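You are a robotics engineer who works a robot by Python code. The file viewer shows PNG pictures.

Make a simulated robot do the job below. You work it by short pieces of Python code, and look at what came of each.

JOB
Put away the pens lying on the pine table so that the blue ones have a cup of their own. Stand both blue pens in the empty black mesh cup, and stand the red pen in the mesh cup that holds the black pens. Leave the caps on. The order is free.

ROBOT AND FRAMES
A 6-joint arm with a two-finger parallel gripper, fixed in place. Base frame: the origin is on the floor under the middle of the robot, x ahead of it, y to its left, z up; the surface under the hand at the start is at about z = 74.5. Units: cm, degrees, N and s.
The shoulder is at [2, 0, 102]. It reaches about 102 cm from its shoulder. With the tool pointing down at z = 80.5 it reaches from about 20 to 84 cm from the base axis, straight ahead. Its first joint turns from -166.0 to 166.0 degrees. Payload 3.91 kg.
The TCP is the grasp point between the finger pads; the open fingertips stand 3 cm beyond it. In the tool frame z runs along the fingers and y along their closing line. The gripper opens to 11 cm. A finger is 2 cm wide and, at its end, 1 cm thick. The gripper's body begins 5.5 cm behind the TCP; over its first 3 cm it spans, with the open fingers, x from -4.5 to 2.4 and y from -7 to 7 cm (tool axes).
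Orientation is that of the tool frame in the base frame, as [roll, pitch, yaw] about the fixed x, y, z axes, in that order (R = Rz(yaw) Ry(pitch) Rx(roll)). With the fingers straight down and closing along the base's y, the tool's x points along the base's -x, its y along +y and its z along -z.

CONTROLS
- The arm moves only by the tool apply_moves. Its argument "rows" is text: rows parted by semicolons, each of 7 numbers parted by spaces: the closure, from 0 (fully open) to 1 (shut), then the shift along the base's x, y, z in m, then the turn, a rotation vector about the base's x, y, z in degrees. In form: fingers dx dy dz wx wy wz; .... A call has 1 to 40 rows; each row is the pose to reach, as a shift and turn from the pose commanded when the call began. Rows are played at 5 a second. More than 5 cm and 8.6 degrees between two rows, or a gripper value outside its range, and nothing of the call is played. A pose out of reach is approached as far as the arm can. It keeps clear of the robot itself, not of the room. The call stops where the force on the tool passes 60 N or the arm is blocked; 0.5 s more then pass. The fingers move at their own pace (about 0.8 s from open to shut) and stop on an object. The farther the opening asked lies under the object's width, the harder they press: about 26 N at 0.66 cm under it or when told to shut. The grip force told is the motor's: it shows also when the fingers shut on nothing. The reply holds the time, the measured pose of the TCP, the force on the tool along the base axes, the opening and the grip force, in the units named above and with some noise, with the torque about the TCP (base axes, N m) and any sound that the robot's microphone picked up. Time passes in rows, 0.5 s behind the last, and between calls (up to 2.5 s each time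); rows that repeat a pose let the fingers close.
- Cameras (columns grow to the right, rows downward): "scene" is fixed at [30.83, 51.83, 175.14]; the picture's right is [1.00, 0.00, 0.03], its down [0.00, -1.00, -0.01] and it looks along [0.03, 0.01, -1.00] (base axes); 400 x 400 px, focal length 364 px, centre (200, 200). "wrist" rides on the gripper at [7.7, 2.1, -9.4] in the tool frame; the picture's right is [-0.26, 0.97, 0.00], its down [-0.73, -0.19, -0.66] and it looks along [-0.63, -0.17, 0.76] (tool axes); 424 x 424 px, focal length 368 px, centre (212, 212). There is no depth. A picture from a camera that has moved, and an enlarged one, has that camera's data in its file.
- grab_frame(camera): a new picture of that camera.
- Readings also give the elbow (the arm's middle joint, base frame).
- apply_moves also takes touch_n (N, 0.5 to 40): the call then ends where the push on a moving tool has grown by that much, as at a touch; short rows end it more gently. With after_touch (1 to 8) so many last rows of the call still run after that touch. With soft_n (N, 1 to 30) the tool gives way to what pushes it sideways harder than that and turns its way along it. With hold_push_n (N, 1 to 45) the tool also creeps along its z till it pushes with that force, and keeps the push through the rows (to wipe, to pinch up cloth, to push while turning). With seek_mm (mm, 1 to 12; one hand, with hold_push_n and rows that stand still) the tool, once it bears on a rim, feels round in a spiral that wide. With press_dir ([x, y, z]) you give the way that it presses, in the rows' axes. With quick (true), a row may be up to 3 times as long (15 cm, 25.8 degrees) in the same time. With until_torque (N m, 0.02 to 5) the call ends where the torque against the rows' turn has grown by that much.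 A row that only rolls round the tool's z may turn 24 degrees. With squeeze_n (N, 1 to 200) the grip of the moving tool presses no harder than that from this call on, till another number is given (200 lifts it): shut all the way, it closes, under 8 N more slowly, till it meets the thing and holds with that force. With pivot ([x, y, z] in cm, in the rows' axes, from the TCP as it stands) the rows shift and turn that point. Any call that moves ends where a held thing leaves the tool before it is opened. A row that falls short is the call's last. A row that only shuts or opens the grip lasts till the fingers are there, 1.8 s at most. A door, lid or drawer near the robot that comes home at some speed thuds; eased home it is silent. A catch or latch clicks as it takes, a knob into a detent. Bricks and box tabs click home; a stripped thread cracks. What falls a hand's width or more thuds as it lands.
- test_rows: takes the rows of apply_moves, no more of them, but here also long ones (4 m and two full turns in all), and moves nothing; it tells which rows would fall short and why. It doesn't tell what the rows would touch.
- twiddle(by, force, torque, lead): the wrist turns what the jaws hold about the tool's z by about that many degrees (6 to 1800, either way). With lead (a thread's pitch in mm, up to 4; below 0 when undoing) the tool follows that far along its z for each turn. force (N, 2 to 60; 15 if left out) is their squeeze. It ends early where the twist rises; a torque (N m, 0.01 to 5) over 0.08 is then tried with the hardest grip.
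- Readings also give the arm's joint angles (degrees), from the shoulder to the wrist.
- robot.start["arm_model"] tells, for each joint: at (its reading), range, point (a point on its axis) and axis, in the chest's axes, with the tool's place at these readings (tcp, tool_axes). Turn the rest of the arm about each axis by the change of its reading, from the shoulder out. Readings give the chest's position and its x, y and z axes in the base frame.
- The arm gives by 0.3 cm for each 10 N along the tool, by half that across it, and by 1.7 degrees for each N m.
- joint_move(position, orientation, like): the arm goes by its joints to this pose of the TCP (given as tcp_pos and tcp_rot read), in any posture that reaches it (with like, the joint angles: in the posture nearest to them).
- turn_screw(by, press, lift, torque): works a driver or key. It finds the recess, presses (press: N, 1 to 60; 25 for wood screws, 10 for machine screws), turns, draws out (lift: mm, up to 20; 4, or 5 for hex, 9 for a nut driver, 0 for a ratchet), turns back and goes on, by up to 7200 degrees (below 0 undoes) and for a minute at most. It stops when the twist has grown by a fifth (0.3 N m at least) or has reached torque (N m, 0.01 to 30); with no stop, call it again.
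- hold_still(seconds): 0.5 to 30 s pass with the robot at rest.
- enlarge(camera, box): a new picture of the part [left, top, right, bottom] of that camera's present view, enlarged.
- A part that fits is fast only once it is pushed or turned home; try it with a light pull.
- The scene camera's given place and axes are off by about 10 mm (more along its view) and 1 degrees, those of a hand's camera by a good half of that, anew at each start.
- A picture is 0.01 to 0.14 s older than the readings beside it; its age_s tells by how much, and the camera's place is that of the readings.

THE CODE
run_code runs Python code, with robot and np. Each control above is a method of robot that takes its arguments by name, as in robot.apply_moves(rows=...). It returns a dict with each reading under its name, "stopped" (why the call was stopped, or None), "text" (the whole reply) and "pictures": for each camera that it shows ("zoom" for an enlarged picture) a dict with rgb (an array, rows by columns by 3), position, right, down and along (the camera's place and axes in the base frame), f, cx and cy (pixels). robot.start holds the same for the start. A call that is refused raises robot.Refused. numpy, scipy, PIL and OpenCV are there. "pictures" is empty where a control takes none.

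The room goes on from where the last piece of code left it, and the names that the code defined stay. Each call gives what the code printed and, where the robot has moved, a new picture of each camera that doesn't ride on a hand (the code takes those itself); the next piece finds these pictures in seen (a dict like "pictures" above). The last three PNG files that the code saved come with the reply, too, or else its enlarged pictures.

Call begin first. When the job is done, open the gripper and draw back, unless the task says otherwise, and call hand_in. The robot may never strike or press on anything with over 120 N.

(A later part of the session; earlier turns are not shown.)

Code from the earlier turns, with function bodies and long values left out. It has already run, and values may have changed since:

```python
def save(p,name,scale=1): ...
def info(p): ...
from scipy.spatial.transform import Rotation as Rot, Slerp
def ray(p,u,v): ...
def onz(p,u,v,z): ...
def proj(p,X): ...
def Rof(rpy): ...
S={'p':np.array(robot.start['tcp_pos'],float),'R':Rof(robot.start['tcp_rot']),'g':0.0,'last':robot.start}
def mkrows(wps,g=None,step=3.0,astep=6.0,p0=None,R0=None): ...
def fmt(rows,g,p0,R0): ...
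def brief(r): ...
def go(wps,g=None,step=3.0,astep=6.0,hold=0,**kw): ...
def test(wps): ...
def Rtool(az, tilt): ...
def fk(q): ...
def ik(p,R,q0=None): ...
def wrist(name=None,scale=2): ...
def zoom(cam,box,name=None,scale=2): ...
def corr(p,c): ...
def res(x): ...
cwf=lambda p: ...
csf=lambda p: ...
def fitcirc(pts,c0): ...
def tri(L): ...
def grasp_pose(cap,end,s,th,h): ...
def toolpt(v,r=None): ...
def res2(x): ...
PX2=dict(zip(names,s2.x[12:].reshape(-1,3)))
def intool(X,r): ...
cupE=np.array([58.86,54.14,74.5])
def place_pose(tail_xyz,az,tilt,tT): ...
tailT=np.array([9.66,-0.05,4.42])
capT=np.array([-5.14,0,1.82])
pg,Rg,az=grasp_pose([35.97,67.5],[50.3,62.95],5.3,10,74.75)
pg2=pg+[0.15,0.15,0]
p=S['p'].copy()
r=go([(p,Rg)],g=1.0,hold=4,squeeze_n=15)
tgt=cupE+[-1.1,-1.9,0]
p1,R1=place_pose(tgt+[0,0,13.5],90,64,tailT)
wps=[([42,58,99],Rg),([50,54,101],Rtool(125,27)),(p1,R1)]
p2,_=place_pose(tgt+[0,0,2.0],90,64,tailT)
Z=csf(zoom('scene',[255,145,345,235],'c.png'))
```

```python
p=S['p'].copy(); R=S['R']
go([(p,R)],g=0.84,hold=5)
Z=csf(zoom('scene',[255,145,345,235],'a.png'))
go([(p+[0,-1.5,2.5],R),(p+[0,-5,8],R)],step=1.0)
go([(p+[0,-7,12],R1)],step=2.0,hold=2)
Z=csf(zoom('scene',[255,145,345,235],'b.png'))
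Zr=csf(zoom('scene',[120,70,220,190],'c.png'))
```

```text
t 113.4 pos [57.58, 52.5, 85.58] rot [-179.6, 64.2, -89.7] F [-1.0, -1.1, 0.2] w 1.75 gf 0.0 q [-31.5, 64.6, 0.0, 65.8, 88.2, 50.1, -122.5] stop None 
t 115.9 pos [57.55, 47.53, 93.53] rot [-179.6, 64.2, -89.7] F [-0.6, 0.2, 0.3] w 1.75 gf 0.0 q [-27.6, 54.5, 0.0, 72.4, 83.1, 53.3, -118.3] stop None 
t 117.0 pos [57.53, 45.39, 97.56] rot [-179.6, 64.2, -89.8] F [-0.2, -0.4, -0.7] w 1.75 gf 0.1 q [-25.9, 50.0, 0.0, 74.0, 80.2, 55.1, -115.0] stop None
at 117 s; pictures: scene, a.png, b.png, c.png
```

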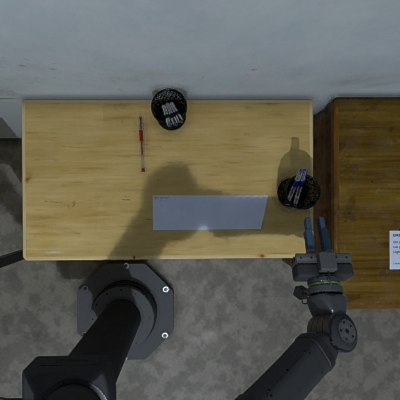

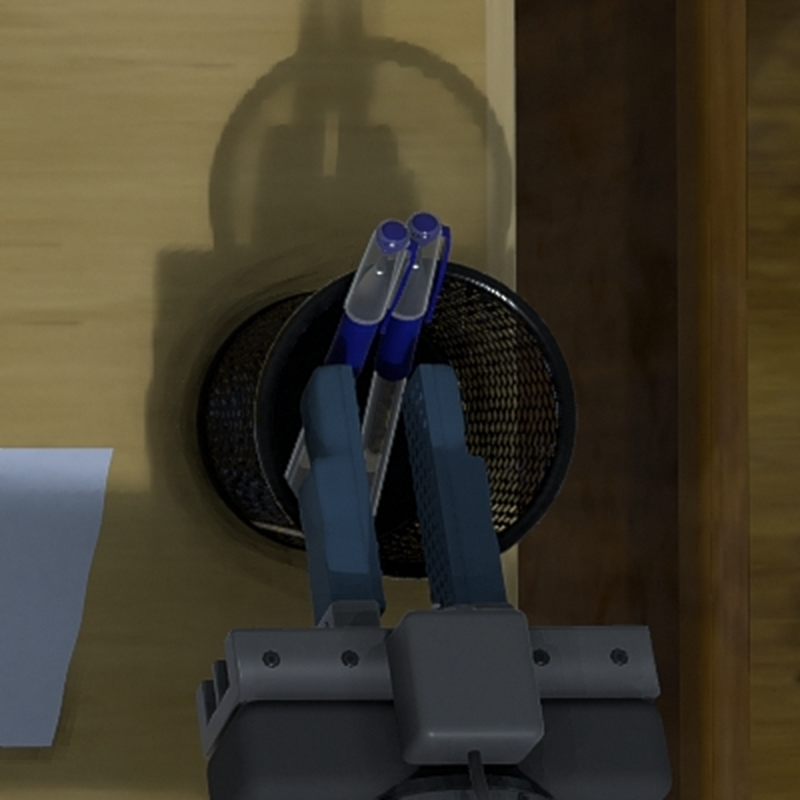

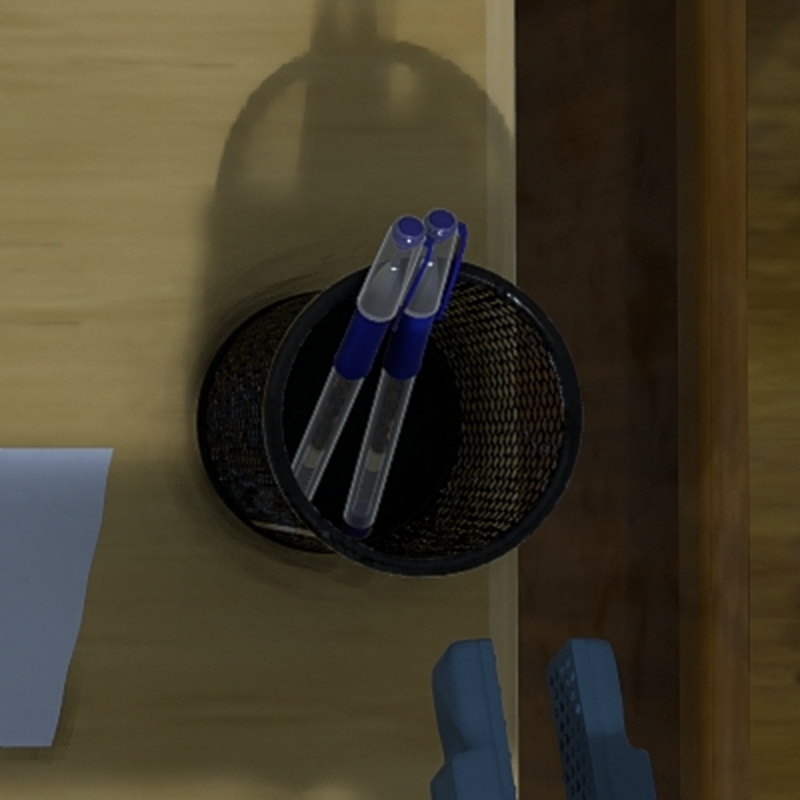

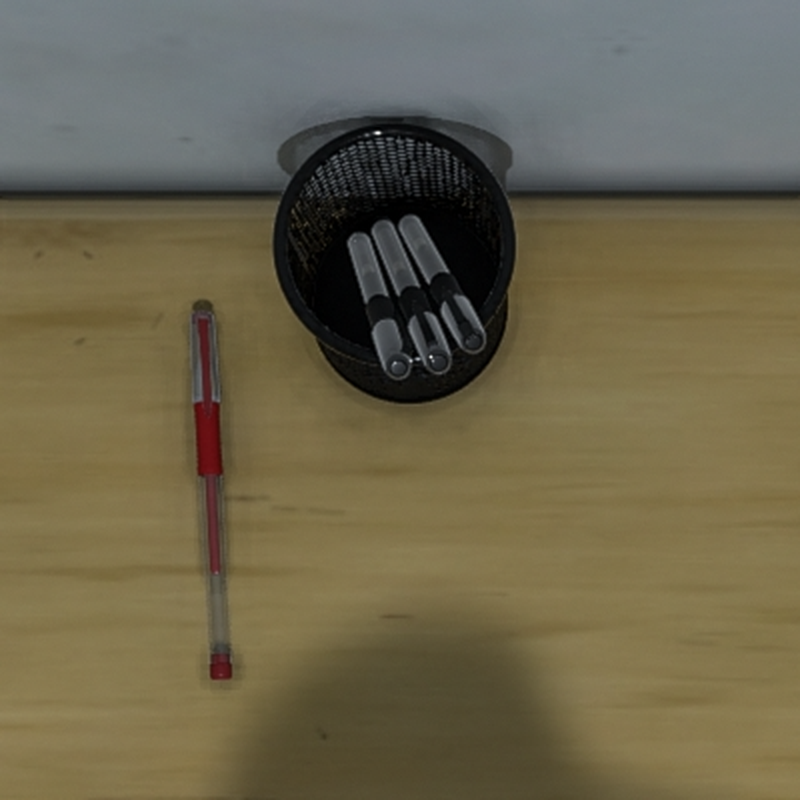

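```python
for uv,z in [((359,240),75),((384,228),75),((410,222),75)]: print('black tail',onz(Zr,uv[0]/2,uv[1]/2,z))
rc=onz(Zr,203/2,312/2,75.1); re=onz(Zr,221/2,680/2,75.1); print(rc,re)
pg,Rg,az=grasp_pose([17.38,75.2],[18.08,60.06],10.0,-15,74.85); print(pg,az)
wps=[([45,50,101],Rtool(95,30)),([22,60,98],Rg),(pg+[0,-2,16],Rg)]
q=S['last']['joint angles']
for p,R in mkrows(wps,step=8,astep=12):
    q,ok=ik(p,R,q); print(p,q,ok)
test(wps)
go(wps,g=0.78,astep=5)
go([(pg+[0,-1,5],Rg)],hold=3,step=1.5,touch_n=4)
A=cwf(wrist('a.png'))
print(proj(A,PX2['rg'])*2,proj(A,PX2['rt'])*2)
Z=zoom('scene',[100,70,220,190],'b.png')
```

```text
black tail [23.85 78.07 75.  ]
black tail [24.88 78.56 75.  ]
black tail [25.95 78.8  75.  ]
[17.45 75.11 75.1 ] [18.05 60.01 75.1 ]
[17.88 64.44 77.75] 92.64719309608357
[53.39 47.   98.72] [ -30.66   44.48    0.     76.08   64.92   49.99 -101.63] True
[49.19 48.5  99.86] [-36.14  40.4    0.    76.34  47.41  48.66 -85.16] True
[ 45.  50. 101.] [-42.2   38.     0.    74.68  30.26  52.21 -68.45] True
[ 39.25  52.5  100.25] [-48.86  36.22   0.    77.8   24.52  49.66 -58.88] True
[33.5 55.  99.5] [-55.81  35.54   0.    79.24  18.36  48.69 -48.17] True
[27.75 57.5  98.75] [-62.83  35.97   0.    78.99  12.43  49.43 -37.2 ] True
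[22. 60. 98.] [-69.69  37.5    0.    77.05   7.38  51.83 -26.82] True
[17.88 62.44 93.75] [-74.25  41.7    0.    76.94   6.39  47.27 -22.16] True
every row is in reach
t 121.3 pos [17.94, 62.57, 93.59] rot [-180.0, 15.2, -87.1] F [0.2, 0.5, 0.0] w 2.47 gf 0.0 q [-74.1, 41.9, 0.0, 76.9, 6.6, 47.1, -22.6] stop None 
t 126.4 pos [17.82, 63.57, 82.78] rot [-180.0, 15.2, -87.1] F [-0.4, -0.5, -1.1] w 2.47 gf 0.0 q [-74.4, 52.1, 0.0, 77.1, 8.0, 36.6, -24.3] stop None 
[469.76 305.56] [371.9  -11.13]
at 126 s; pictures: scene, a.png, b.png
```

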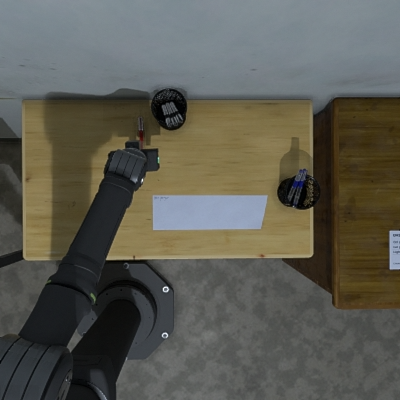

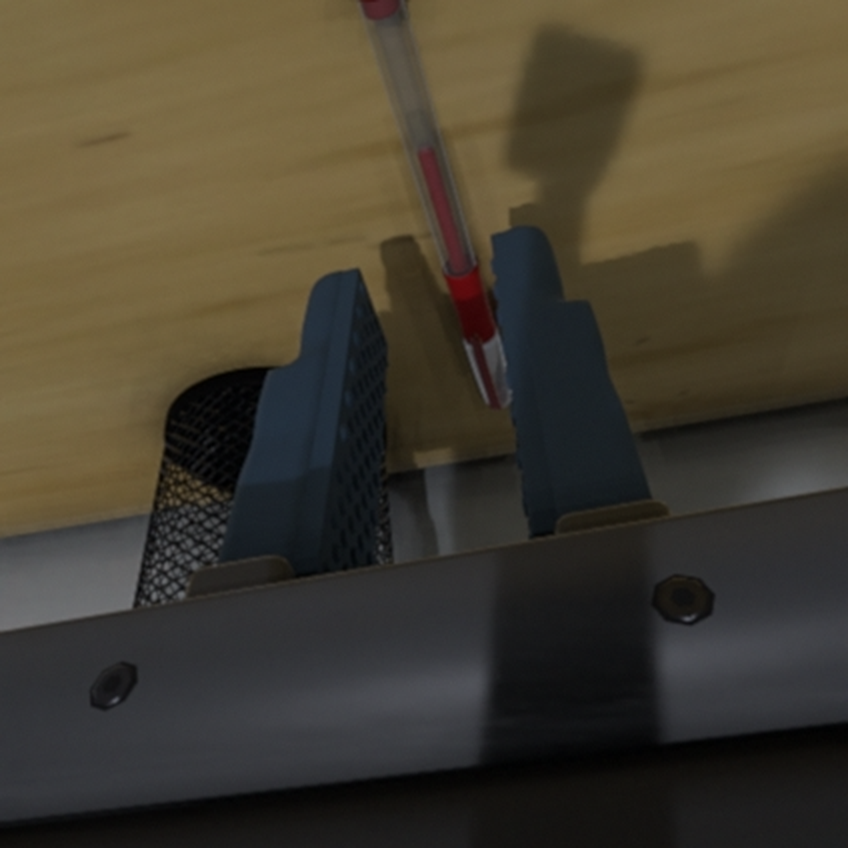

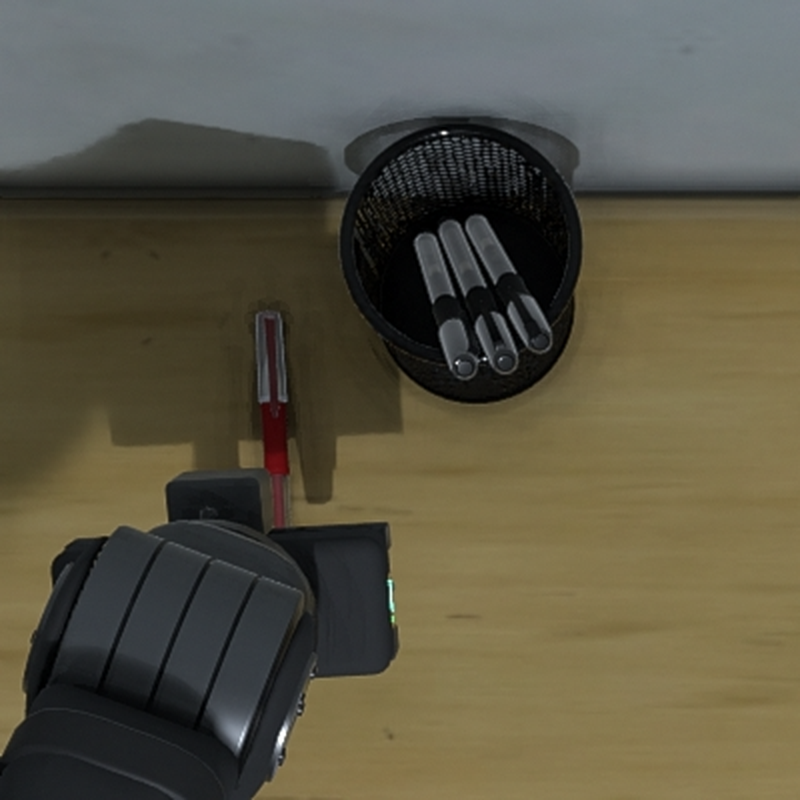

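```python
pg=pg+[0,0.6,0]
go([(pg+[0,0,0.8],Rg)],step=0.8,touch_n=4)
r=go([(pg+[0,0,-0.5],Rg)],step=0.12,touch_n=2)
print(toolpt([0,0,3]),toolpt([1,0,3]))
p=S['p']+[0,0,0.08]
go([(p,Rg)],hold=1)
A=cwf(wrist('a.png'))
r=go([(p,Rg)],g=1.0,hold=4,squeeze_n=15); G3=dict(r); pG3=p.copy(); RG3=Rg
go([(p+[0,0,2.5],Rg)],step=0.5,hold=2)
A=cwf(wrist('b.png'))
```

```text
t 128.6 pos [17.85, 65.09, 78.5] rot [-180.0, 15.2, -87.1] F [-0.2, -0.6, 0.2] w 2.47 gf 0.0 q [-74.9, 57.7, 0.0, 73.8, 8.2, 34.4, -24.2] stop None 
STOP/short 0.3366434234217253
t: 131.1
tcp_pos: [17.93, 65.05, 77.58]
tcp_rot: [-180.0, 15.2, -87.1]
contact_force: [-0.3, 0.3, 0.4]
torque: [-0.01, 0.0, 0.0]
width: 2.47
gripper_force: 0.1
joint angles: [-74.9, 58.4, 0.0, 73.8, 8.4, 33.7, -24.5]
elbow: [10.7, 33.19, 126.32]
joints allow a turn about the tool's z of: [190.0, -150.0]
chest position: [0.06, -0.05, 101.98]
chest axes: [[1.0, 0.0, 0.0], [0.0, 1.0, 0.0], [0.0, 0.0, 1.0]]
stopped in row 10: the force on the tool changed by as much as was asked; the commanded pose now lies on the row's line, as far along as the tool got
[17.89 65.84 74.68] [17.94 64.87 74.42]
t 131.7 pos [17.92, 65.01, 77.77] rot [179.9, 14.7, -87.7] F [0.6, 0.7, 0.7] w 2.47 gf 0.1 q [-74.9, 58.5, 0.0, 73.4, 7.8, 34.4, -23.4] stop None 
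t 133.9 pos [17.91, 65.01, 77.76] rot [179.9, 14.7, -87.7] F [-0.4, -0.3, -0.4] w 0.79 gf 14.3 q [-74.9, 58.5, 0.0, 73.4, 7.8, 34.5, -23.4] stop None 
t 135.4 pos [18.0, 65.07, 80.28] rot [179.9, 14.7, -87.7] F [-0.6, -0.5, 0.6] w 0.79 gf 14.8 q [-74.8, 56.0, 0.0, 73.8, 7.4, 36.6, -23.0] stop None
at 135 s; pictures: scene, a.png, b.png
```

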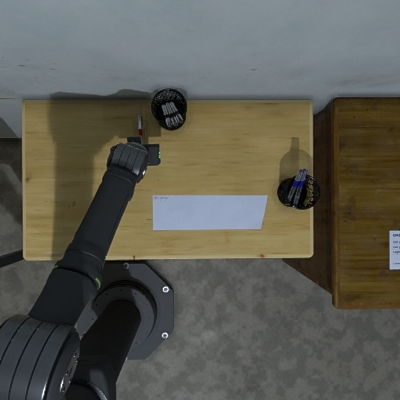

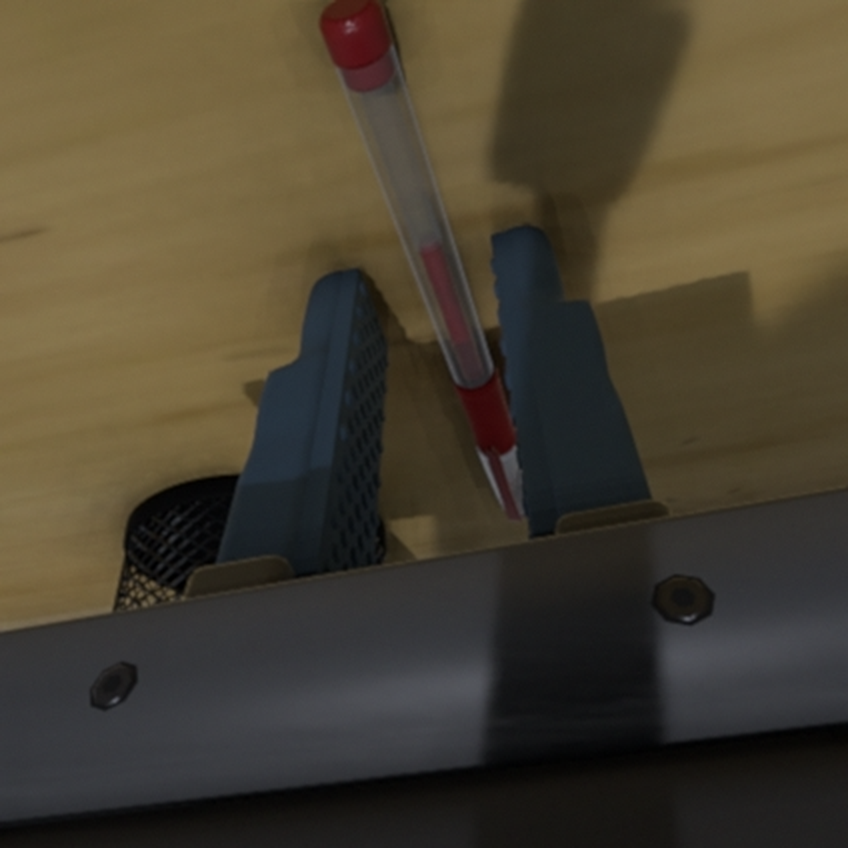

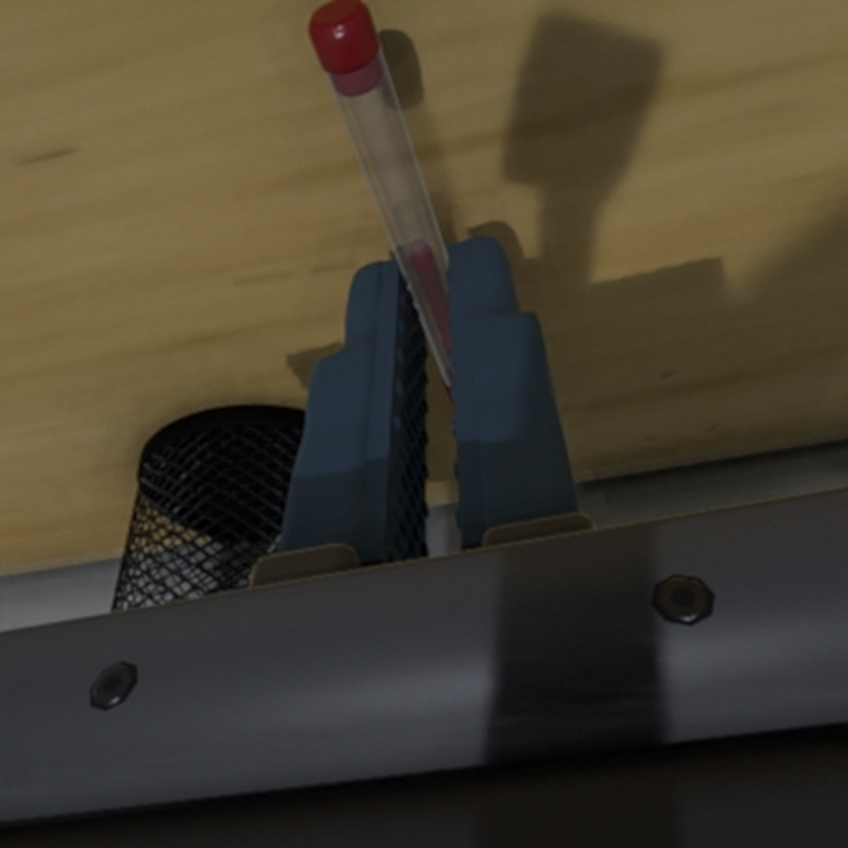

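```python
Rn=Rtool(15,15); pn=np.array([1.0,58,pG3[2]])
wps=[([12,60,81.5],RG3),([5,58,81.5],Rtool(60,15)),(pn+[0,0,3.5],Rn)]
test(wps)
go(wps,step=2,astep=5)
go([(pn+[0,0,0.7],Rn)],step=0.6,hold=1)
go([(pn+[0,0,-0.2],Rn)],step=0.1,touch_n=1.5)
p=S['p'].copy();R=S['R']
go([(p,R)],g=0.78,hold=4)
A=cwf(wrist('a.png'))
go([(p+[0,0,3],Rn)],step=1)
go([([8,59,88],Rtool(15,-20))],hold=3,step=2,astep=5)
A=cwf(wrist('b.png'))
```

```text
every row is in reach
t 139.8 pos [0.87, 57.9, 81.23] rot [-180.0, 14.9, -165.1] F [-0.2, 0.2, -0.3] w 0.79 gf 14.3 q [-96.1, 50.2, 0.0, 84.0, -20.8, 45.4, 96.0] stop None 
t 141.0 pos [0.95, 58.0, 78.46] rot [-180.0, 14.9, -165.0] F [-0.5, 0.2, 0.4] w 0.79 gf 14.0 q [-96.2, 53.2, 0.0, 83.6, -21.8, 42.9, 97.4] stop None 
STOP/short 0.3074085229787875
t: 143.5
tcp_pos: [0.84, 57.92, 77.71]
tcp_rot: [-180.0, 14.9, -165.0]
contact_force: [0.6, -0.2, 0.2]
torque: [-0.03, 0.02, 0.01]
width: 0.79
gripper_force: 14.3
joint angles: [-96.2, 54.0, 0.0, 83.6, -22.1, 42.2, 97.6]
elbow: [-1.44, 31.72, 129.07]
joints allow a turn about the tool's z of: [70.0, -270.0]
chest position: [0.06, -0.05, 101.98]
chest axes: [[1.0, 0.0, 0.0], [0.0, 1.0, 0.0], [0.0, 0.0, 1.0]]
stopped in row 10: the force on the tool changed by as much as was asked; the commanded pose now lies on the row's line, as far along as the tool got
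t 145.1 pos [0.84, 57.92, 77.71] rot [-180.0, 14.9, -165.0] F [0.3, 0.2, -1.3] w 2.37 gf 0.1 q [-96.2, 53.9, 0.0, 83.7, -22.1, 42.2, 97.6] stop None 
t 146.1 pos [0.91, 58.07, 80.93] rot [179.9, 14.9, -165.0] F [-1.2, 0.7, -0.5] w 2.37 gf 0.0 q [-96.2, 50.7, 0.0, 84.0, -20.9, 44.9, 96.1] stop None 
t 148.2 pos [8.12, 59.1, 88.15] rot [-179.9, -20.1, -165.3] F [-0.2, -0.5, 0.6] w 2.37 gf 0.0 q [-78.1, 49.7, 0.0, 72.9, 19.2, 68.1, 54.4] stop None
at 148 s; pictures: scene, a.png, b.png
```

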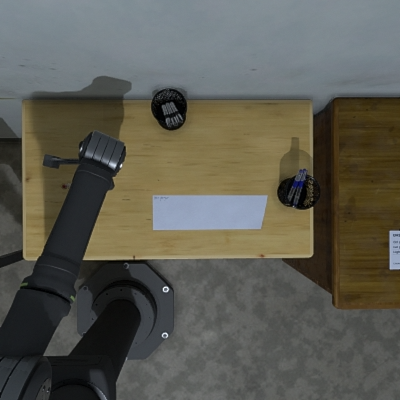

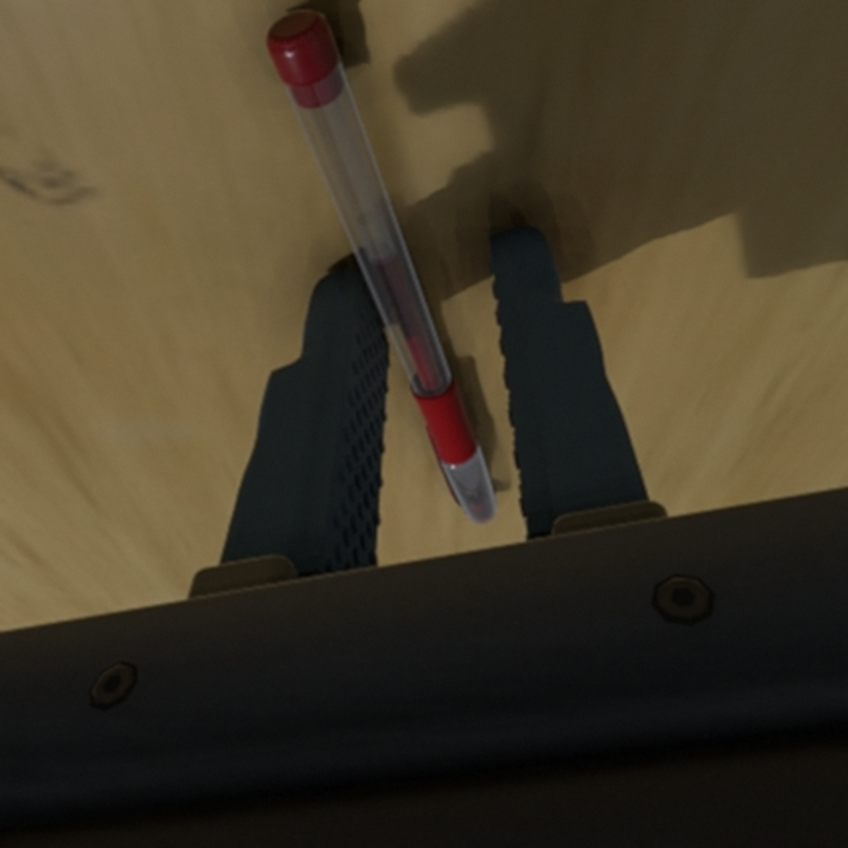

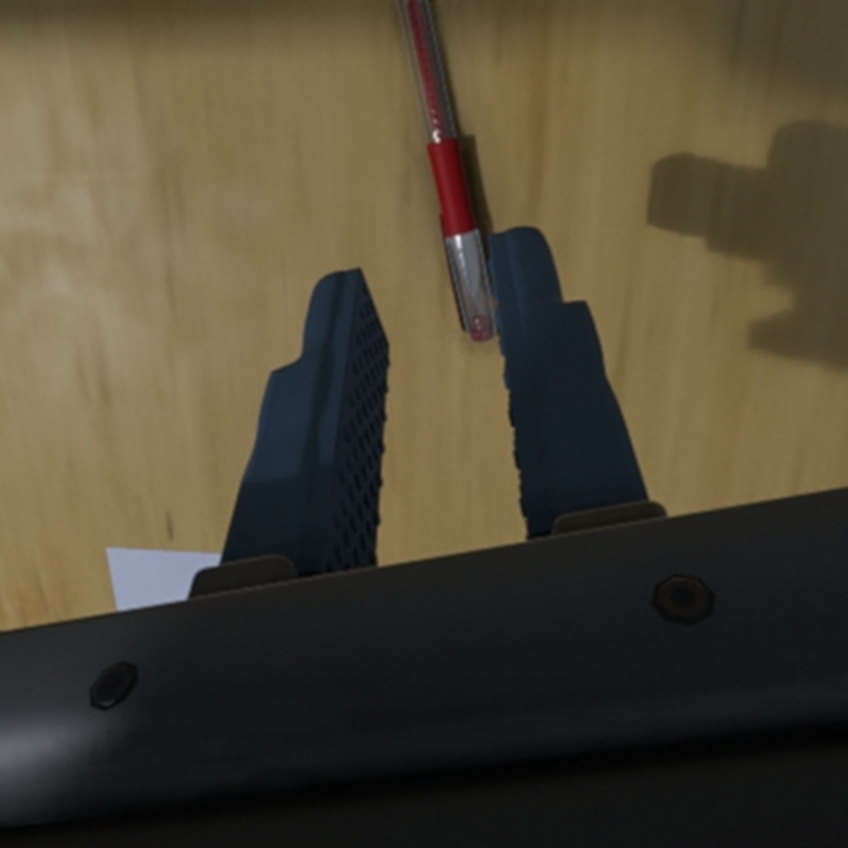

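```python
pts=np.array([onz(A,u/2,v/2,75.1) for u,v in [(483,339),(460,234),(443,141),(416,2)]]); print(pts)
d=pts[0]-pts[3]; d/=np.linalg.norm(d); rcap=pts[1]+d*3.7; rend=rcap-15.05*d; print(rcap,rend)
TH=22
pg,Rg,az=grasp_pose(rcap,rend,2.9,TH,74.93); print(pg,az)
tailR=Rg.inv().apply(np.r_[rend[:2],75.0]-pg); capR=Rg.inv().apply(np.r_[rcap[:2],75.08]-pg); print(tailR,capR)
def pose_for(tail,lean,lhead,az,tT,cT):
    a=np.array([np.sin(np.radians(lean))*np.cos(np.radians(lhead)),np.sin(np.radians(lean))*np.sin(np.radians(lhead)),np.cos(np.radians(lean))])
    aT=(cT-tT)/np.linalg.norm(cT-tT)
    R0=Rot.align_vectors([a],[aT])[0]
    best=min((R for R in (Rot.from_rotvec(a*np.radians(k))*R0 for k in np.arange(0,360,0.5))),key=lambda R:abs((np.degrees(np.arctan2(*R.apply([0,0,1])[[1,0]]))-az+180)%360-180))
    return np.array(tail)-best.apply(tT),best
for azf in [15,25,35]:
    pf,Rf=pose_for([23.0,76.0,75.0],12,-80,azf,tailR,capR)
    q,ok=ik(pf,Rf,[-85,50,0,70,-80,60,100]); print(azf,pf,Rf.apply([0,0,1]),q,ok,fk(q)[2][[3,5]])
    print(' tips',[ (pf+Rf.apply(v)).round(1).tolist() for v in [(1,1.9,3),(1,-1.9,3),(-1,1.9,3),(-1,-1.9,3),(1,2.4,1),(1,-2.4,1)]])
    print(' body',[ (pf+Rf.apply(v)).round(1).tolist() for v in [(2.4,6,-5.5),(2.4,-6,-5.5),(-2.4,6,-5.5),(-2.4,-6,-5.5),(10,2.5,-11)]])
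go([(pg+[0,0,3],Rg)],hold=3,step=1.5,g=0.76)
A=cwf(wrist('a.png'))
```

```text
[[10.95 59.77 75.1 ]
 [ 7.39 58.89 75.1 ]
 [ 4.52 58.28 75.1 ]
 [ 0.64 57.42 75.1 ]]
[11.   59.71 75.1 ] [-3.68 56.37 75.1 ]
[ 9.27 59.31 77.71] 12.830490839713107
[11.29 -0.    7.49] [-2.63 -0.    1.77]
15 [20.88 72.82 88.  ] [ 0.9   0.24 -0.37] [-89.59  66.47   0.    59.5  -80.1   65.39 133.77] True [[  2.27  37.31 121.52]
 [  2.48  67.92  95.61]]
 tips [[22.8, 75.5, 86.4], [23.5, 71.8, 85.6], [23.7, 75.2, 88.2], [24.3, 71.6, 87.4], [21.0, 75.5, 87.2], [21.8, 70.9, 86.2]]
 body [[13.9, 77.6, 89.1], [16.0, 66.0, 86.6], [15.9, 77.0, 93.5], [17.9, 65.4, 91.0], [6.5, 73.8, 83.5]]
25 [21.   72.36 87.9 ] [ 0.85  0.4  -0.34] [-88.65  63.38   0.    68.05 -91.7   57.58 139.81] True [[  2.86  36.2  123.5 ]
 [  3.51  64.2   94.79]]
 tips [[22.5, 75.4, 86.4], [23.8, 71.9, 85.6], [23.3, 75.2, 88.2], [24.6, 71.8, 87.4], [20.6, 75.0, 87.1], [22.3, 70.6, 86.2]]
 body [[13.3, 75.8, 88.8], [17.5, 64.8, 86.3], [15.2, 75.5, 93.2], [19.3, 64.5, 90.7], [6.9, 70.8, 82.9]]
35 [21.21 71.94 87.8 ] [ 0.78  0.55 -0.3 ] [ -86.96   61.05    0.     75.19 -106.04   51.32  147.54] True [[  3.87  35.25 124.96]
 [  5.22  60.72  94.  ]]
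 tips [[22.2, 75.2, 86.3], [24.2, 72.0, 85.6], [22.9, 75.2, 88.2], [24.9, 72.0, 87.5], [20.4, 74.5, 87.0], [22.9, 70.5, 86.1]]
 body [[13.0, 73.9, 88.4], [19.1, 63.9, 86.1], [14.7, 74.0, 92.9], [20.9, 63.9, 90.5], [7.8, 68.0, 82.3]]
t 149.9 pos [9.29, 59.35, 80.78] rot [-179.9, -22.2, -167.2] F [-0.3, 0.4, 0.1] w 2.69 gf 0.0 q [-76.3, 57.2, 0.0, 71.7, 22.2, 63.3, 51.2] stop None
at 150 s; pictures: scene, a.png
```

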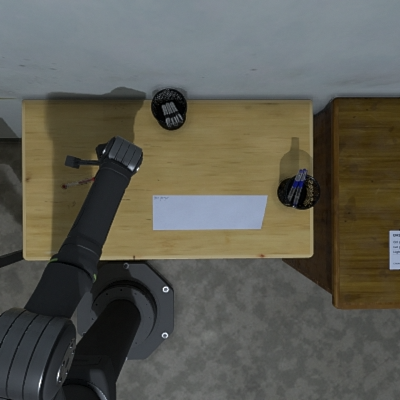

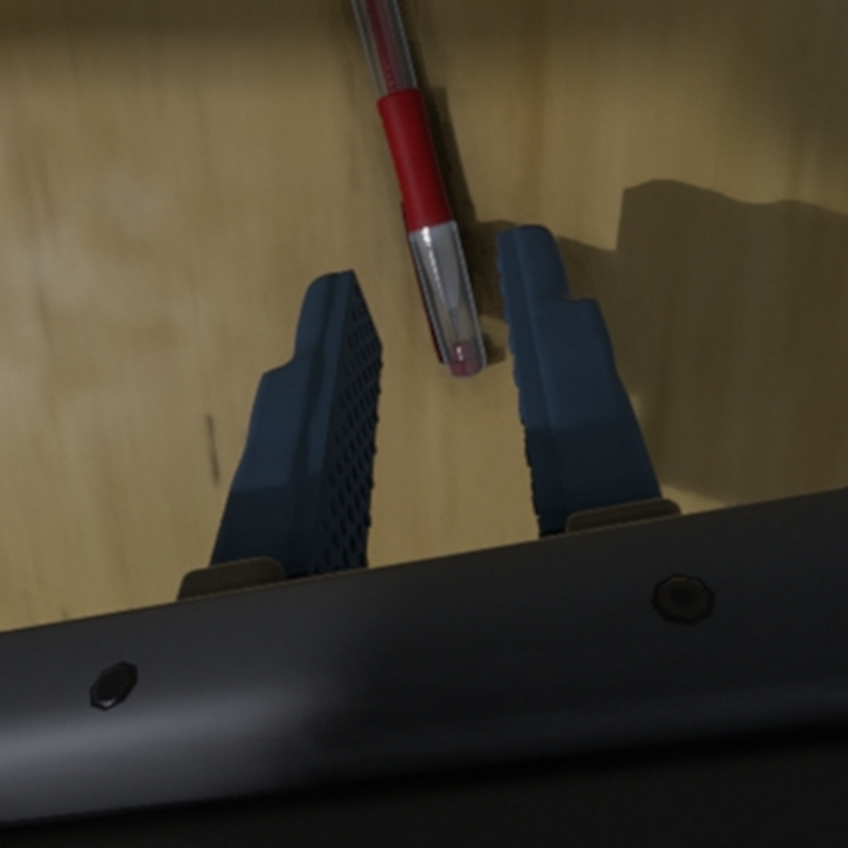

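```python
go([(pg+[0,0,0.7],Rg)],step=0.8,touch_n=4)
r=go([(pg+[0,0,-0.6],Rg)],step=0.12,touch_n=2)
print(toolpt([0,0,3]),toolpt([-1,0,3]))
p=S['p']+[0,0,0.05]
go([(p,Rg)],hold=1)
A0=cwf(wrist('a.png'))
r=go([(p,Rg)],g=1.0,hold=4,squeeze_n=15); G4=dict(r)
A1=cwf(wrist('b.png'))
go([(p+[0,0,2.0],Rg)],step=0.4,hold=4)
A2=cwf(wrist('c.png'))
```

```text
t 151.3 pos [9.56, 59.36, 78.6] rot [-179.9, -22.2, -167.2] F [0.1, 0.5, 0.8] w 2.69 gf 0.1 q [-76.2, 59.4, 0.0, 71.4, 22.5, 61.5, 50.3] stop None 
STOP/short 0.5961531279177611
t: 153.7
tcp_pos: [9.35, 59.36, 77.7]
tcp_rot: [-179.9, -22.2, -167.2]
contact_force: [1.2, -0.8, 1.0]
torque: [0.0, -0.03, 0.02]
width: 2.68
gripper_force: 0.1
joint angles: [-76.3, 60.3, 0.0, 71.3, 22.7, 60.8, 50.1]
elbow: [10.17, 34.02, 125.53]
joints allow a turn about the tool's z of: [120.0, -220.0]
chest position: [0.06, -0.05, 101.98]
chest axes: [[1.0, 0.0, 0.0], [0.0, 1.0, 0.0], [0.0, 0.0, 1.0]]
stopped in row 10: the force on the tool changed by as much as was asked; the commanded pose now lies on the row's line, as far along as the tool got
[ 8.25 59.1  74.92] [ 9.15 59.31 74.54]
t 154.5 pos [9.43, 59.2, 77.64] rot [-179.9, -22.2, -167.2] F [0.5, 0.3, 0.4] w 2.68 gf 0.1 q [-76.2, 60.2, 0.0, 71.5, 22.7, 60.8, 50.0] stop None 
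t 156.8 pos [9.35, 59.31, 77.68] rot [-179.8, -21.8, -167.2] F [0.4, 0.0, 1.1] w 1.08 gf 14.0 q [-76.3, 60.1, 0.0, 71.5, 22.3, 60.7, 50.4] stop None 
t 158.7 pos [9.41, 59.52, 79.7] rot [-179.8, -21.8, -167.3] F [-0.2, -0.3, -0.1] w 1.06 gf 13.4 q [-76.4, 58.2, 0.0, 71.6, 22.0, 62.3, 51.2] stop None
at 159 s; pictures: scene, a.png, b.png, c.png
```

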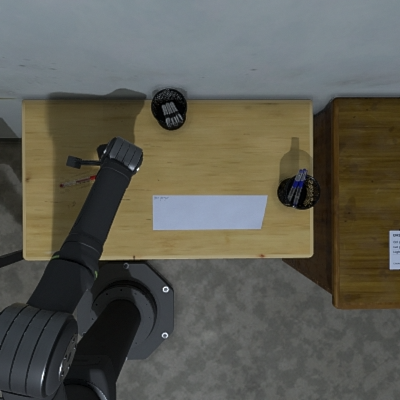

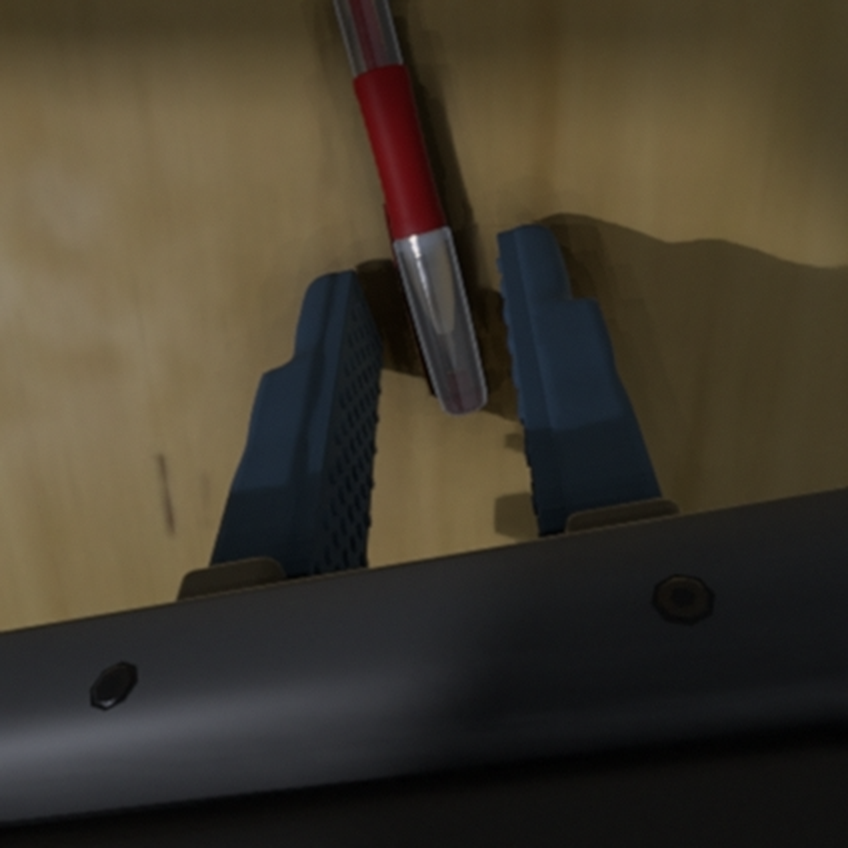

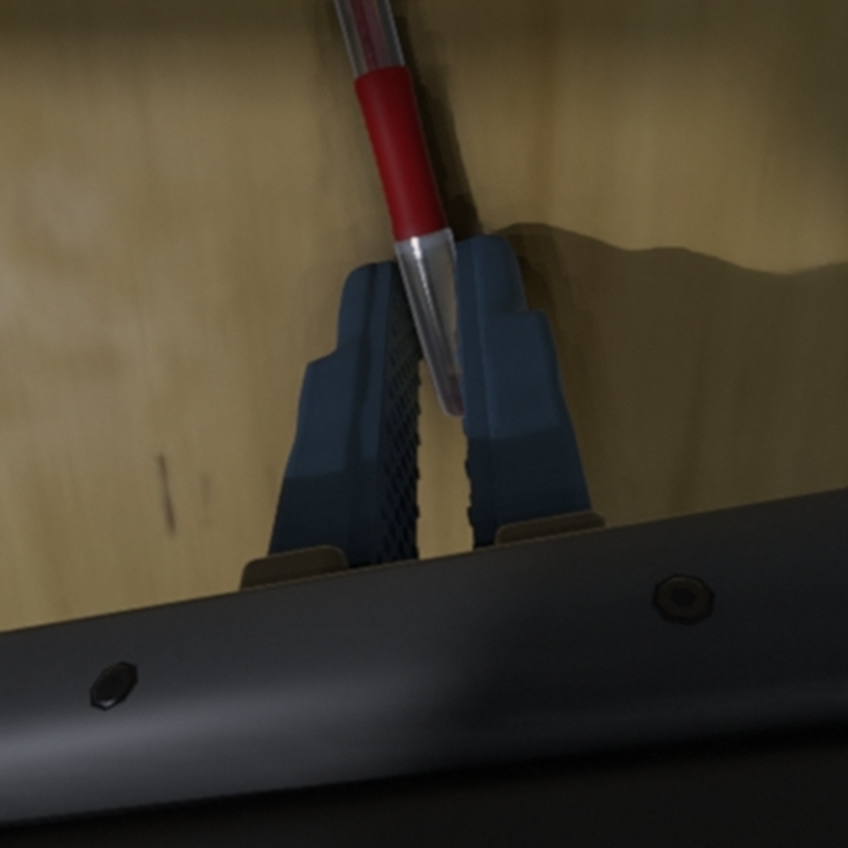

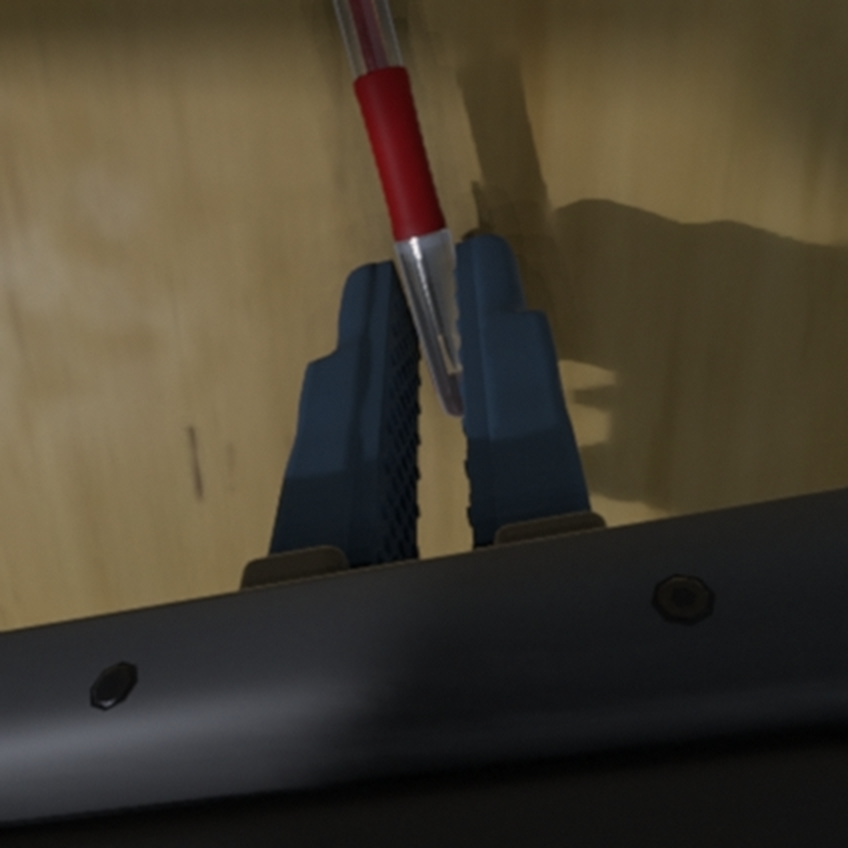

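```python
tailR=intool(np.r_[rend[:2],75.0],G4); capR=intool(np.r_[rcap[:2],75.08],G4); print(tailR,capR)
tailR[1]=0;capR[1]=0
def tp(tail,R): return (np.array(tail)-R.apply(tailR),R)
pf,Rf=pose_for([23.0,76.0,75.0],12,-80,22,tailR,capR)
wps=[tp([0,58,79],Rg),tp([5,60,79],Rtool(15,10)),tp([9,62,79],Rtool(18,40)),tp([12,64,80],Rf)]
q=S['last']['joint angles']
for p,R in mkrows(wps+[tp([14,68,87],Rf),tp([23,76,87],Rf),(pf,Rf)],step=8,astep=15):
    q,ok=ik(p,R,q); print(p,q,ok)
test(wps)
go(wps,step=2,astep=4,hold=3)
A=cwf(wrist('a.png')); Z=csf(zoom('scene',[80,80,200,200],'b.png'))
print(toolpt(tailR),proj(Z,toolpt(tailR))*2,proj(Z,toolpt(capR))*2)
```

```text
[11.4   0.04  7.45] [-2.54  0.03  1.78]
[13.03 60.97 81.63] [-73.54  58.99   0.    66.33  20.75  67.27  50.5 ] True
[13.55 61.5  83.86] [-76.07  54.91   0.    68.7   11.45  62.04  56.62] True
[14.08 62.04 86.09] [-78.77  51.56   0.    70.69   0.78  57.93  64.08] True
[14.6  62.57 88.31] [-81.55  48.96   0.    72.34 -11.19  55.21  72.67] True
[13.98 62.79 89.56] [-85.06  47.26   0.    75.02 -23.63  52.6   82.73] True
[13.37 63.   90.8 ] [-88.49  46.34   0.    77.25 -36.82  52.17  93.53] True
[12.76 63.22 92.04] [-91.72  46.17   0.    79.04 -49.77  53.92 103.97] True
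[11.83 62.31 92.36] [-94.88  45.95   0.    83.62 -63.62  55.31 120.6 ] True
[10.91 61.4  92.68] [-97.85  46.93   0.    87.   -75.47  60.2  135.48] True
[ 9.99 60.49 93.01] [-100.48   48.97    0.     89.19  -84.5    67.6   147.69] True
[10.99 62.49 96.51] [-99.1   46.91   0.    85.83 -83.2   67.22 141.75] True
[ 11.99  64.49 100.01] [-97.81  45.37   0.    81.9  -81.68  66.95 135.72] True
[ 16.49  68.49 100.01] [-93.13  49.09   0.    74.7  -82.57  63.66 131.35] True
[ 20.99  72.49 100.01] [-88.99  53.49   0.    66.11 -82.31  60.72 126.14] True
[20.99 72.49 94.01] [-88.99  58.54   0.    66.54 -85.41  60.13 132.4 ] True
[20.99 72.49 88.01] [-88.99  64.19   0.    65.71 -88.19  59.86 137.95] True
every row is in reach
t 165.3 pos [9.96, 60.48, 92.95] rot [148.2, 66.4, 168.2] F [0.5, 0.1, 0.8] w 1.06 gf 13.8 q [-100.5, 49.1, 0.0, 89.2, -84.7, 67.6, 148.1] stop None 
[11.97 64.07 79.97] [246.82 500.01] [172.77 537.82]
at 165 s; pictures: scene, a.png, b.png
```

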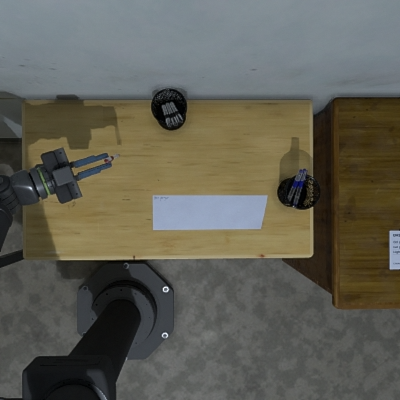

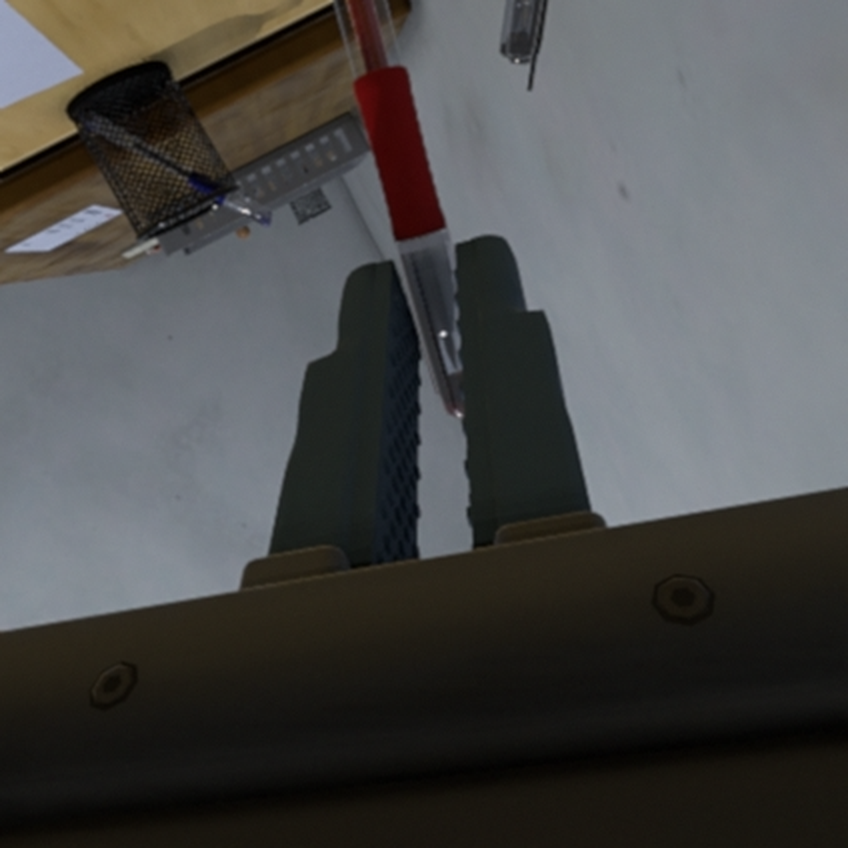

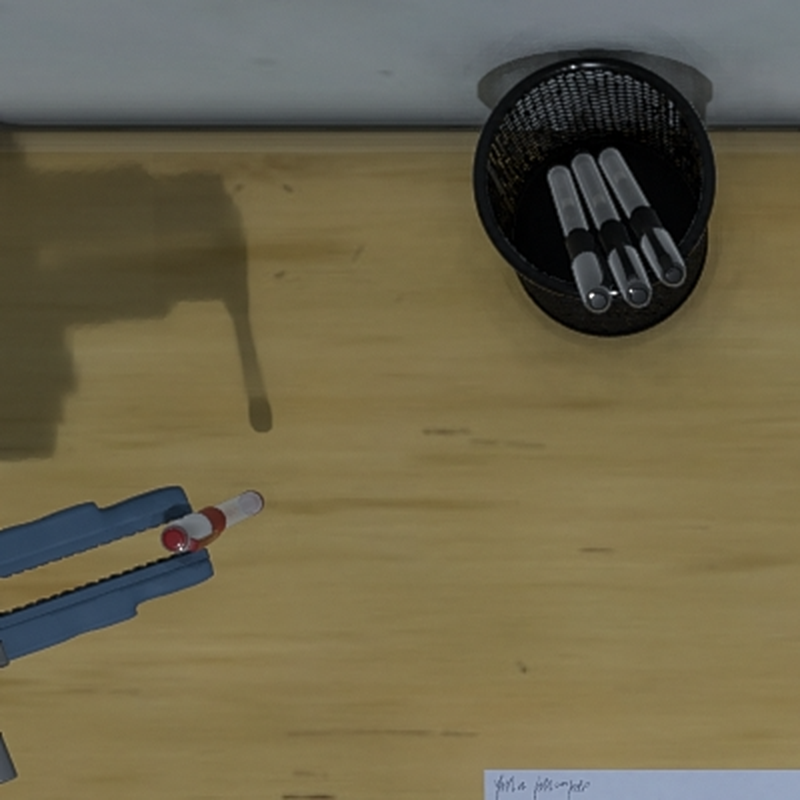

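```python
tg=np.array([22.9,75.8,0])
go([tp([14,68,87.5],Rf),tp(tg+[0,0,87.5],Rf)],step=1.5)
go([tp(tg+[0,0,86],Rf)],step=0.6,hold=3)
Z=csf(zoom('scene',[120,75,200,155],'a.png'))
print(toolpt(tailR),proj(Z,toolpt(tailR))*2,proj(Z,toolpt(capR))*2)
```

```text
t 168.6 pos [21.08, 72.22, 100.46] rot [148.6, 66.4, 168.3] F [0.5, -0.2, -0.8] w 1.06 gf 13.3 q [-89.0, 52.8, 0.0, 66.7, -82.3, 60.7, 126.3] stop None 
t 169.9 pos [20.99, 72.18, 98.92] rot [148.6, 66.4, 168.3] F [0.0, 0.9, -0.1] w 1.06 gf 13.3 q [-89.0, 54.1, 0.0, 66.8, -83.1, 60.6, 127.9] stop None 
[23.01 75.72 85.92] [371.29 287.62] [331.12 244.86]
at 170 s; pictures: scene, a.png
```

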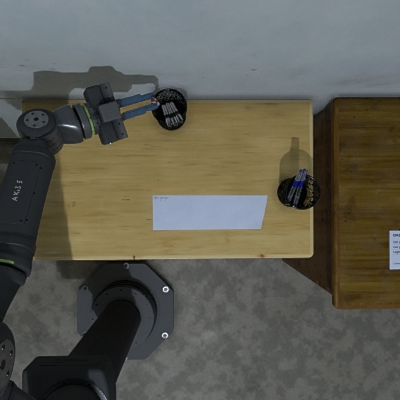

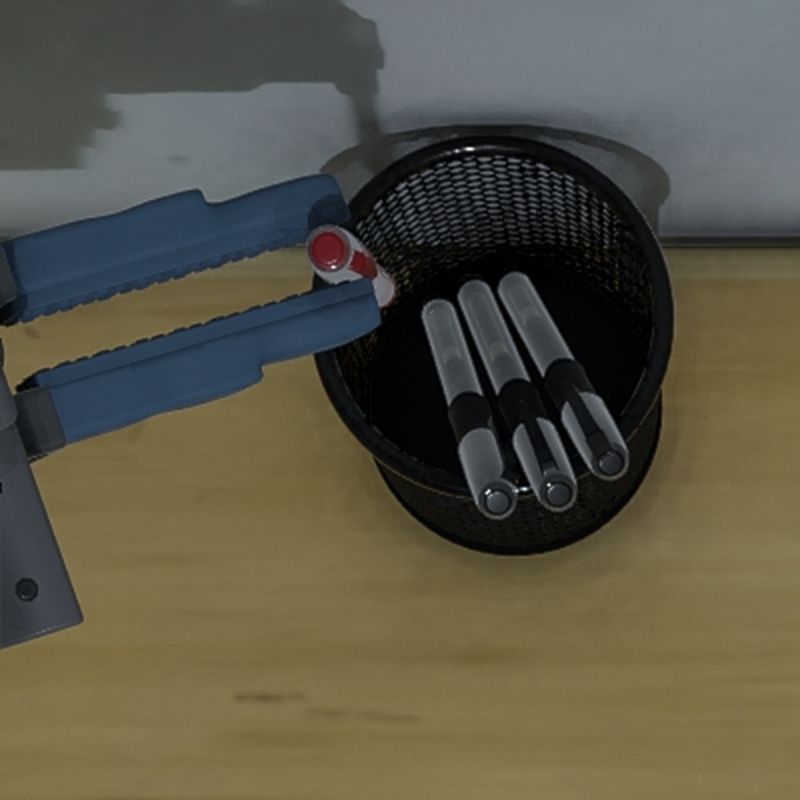

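```python
go([tp(tg+[0,0,80],Rf)],step=0.5,hold=1,touch_n=2)
Z=csf(zoom('scene',[120,75,200,155],'a.png'))
if not S['last']['stopped']:
    go([tp(tg+[0,0,76.3],Rf)],step=0.4,hold=2,touch_n=2)
Z=csf(zoom('scene',[120,75,200,155],'b.png')); A=cwf(wrist('c.png'))
print(toolpt(tailR))
```

```text
t 172.7 pos [20.93, 72.22, 92.94] rot [148.5, 66.4, 168.3] F [-0.6, 0.7, -0.6] w 1.06 gf 13.2 q [-89.0, 59.3, 0.0, 67.0, -86.3, 60.0, 134.1] stop None 
t 175.3 pos [20.9, 72.35, 89.22] rot [148.5, 66.4, 168.2] F [0.0, -0.1, 0.5] w 1.05 gf 13.5 q [-89.1, 62.8, 0.0, 66.4, -87.9, 59.9, 137.5] stop None 
[22.92 75.9  76.23]
at 175 s; pictures: scene, a.png, b.png, c.png
```

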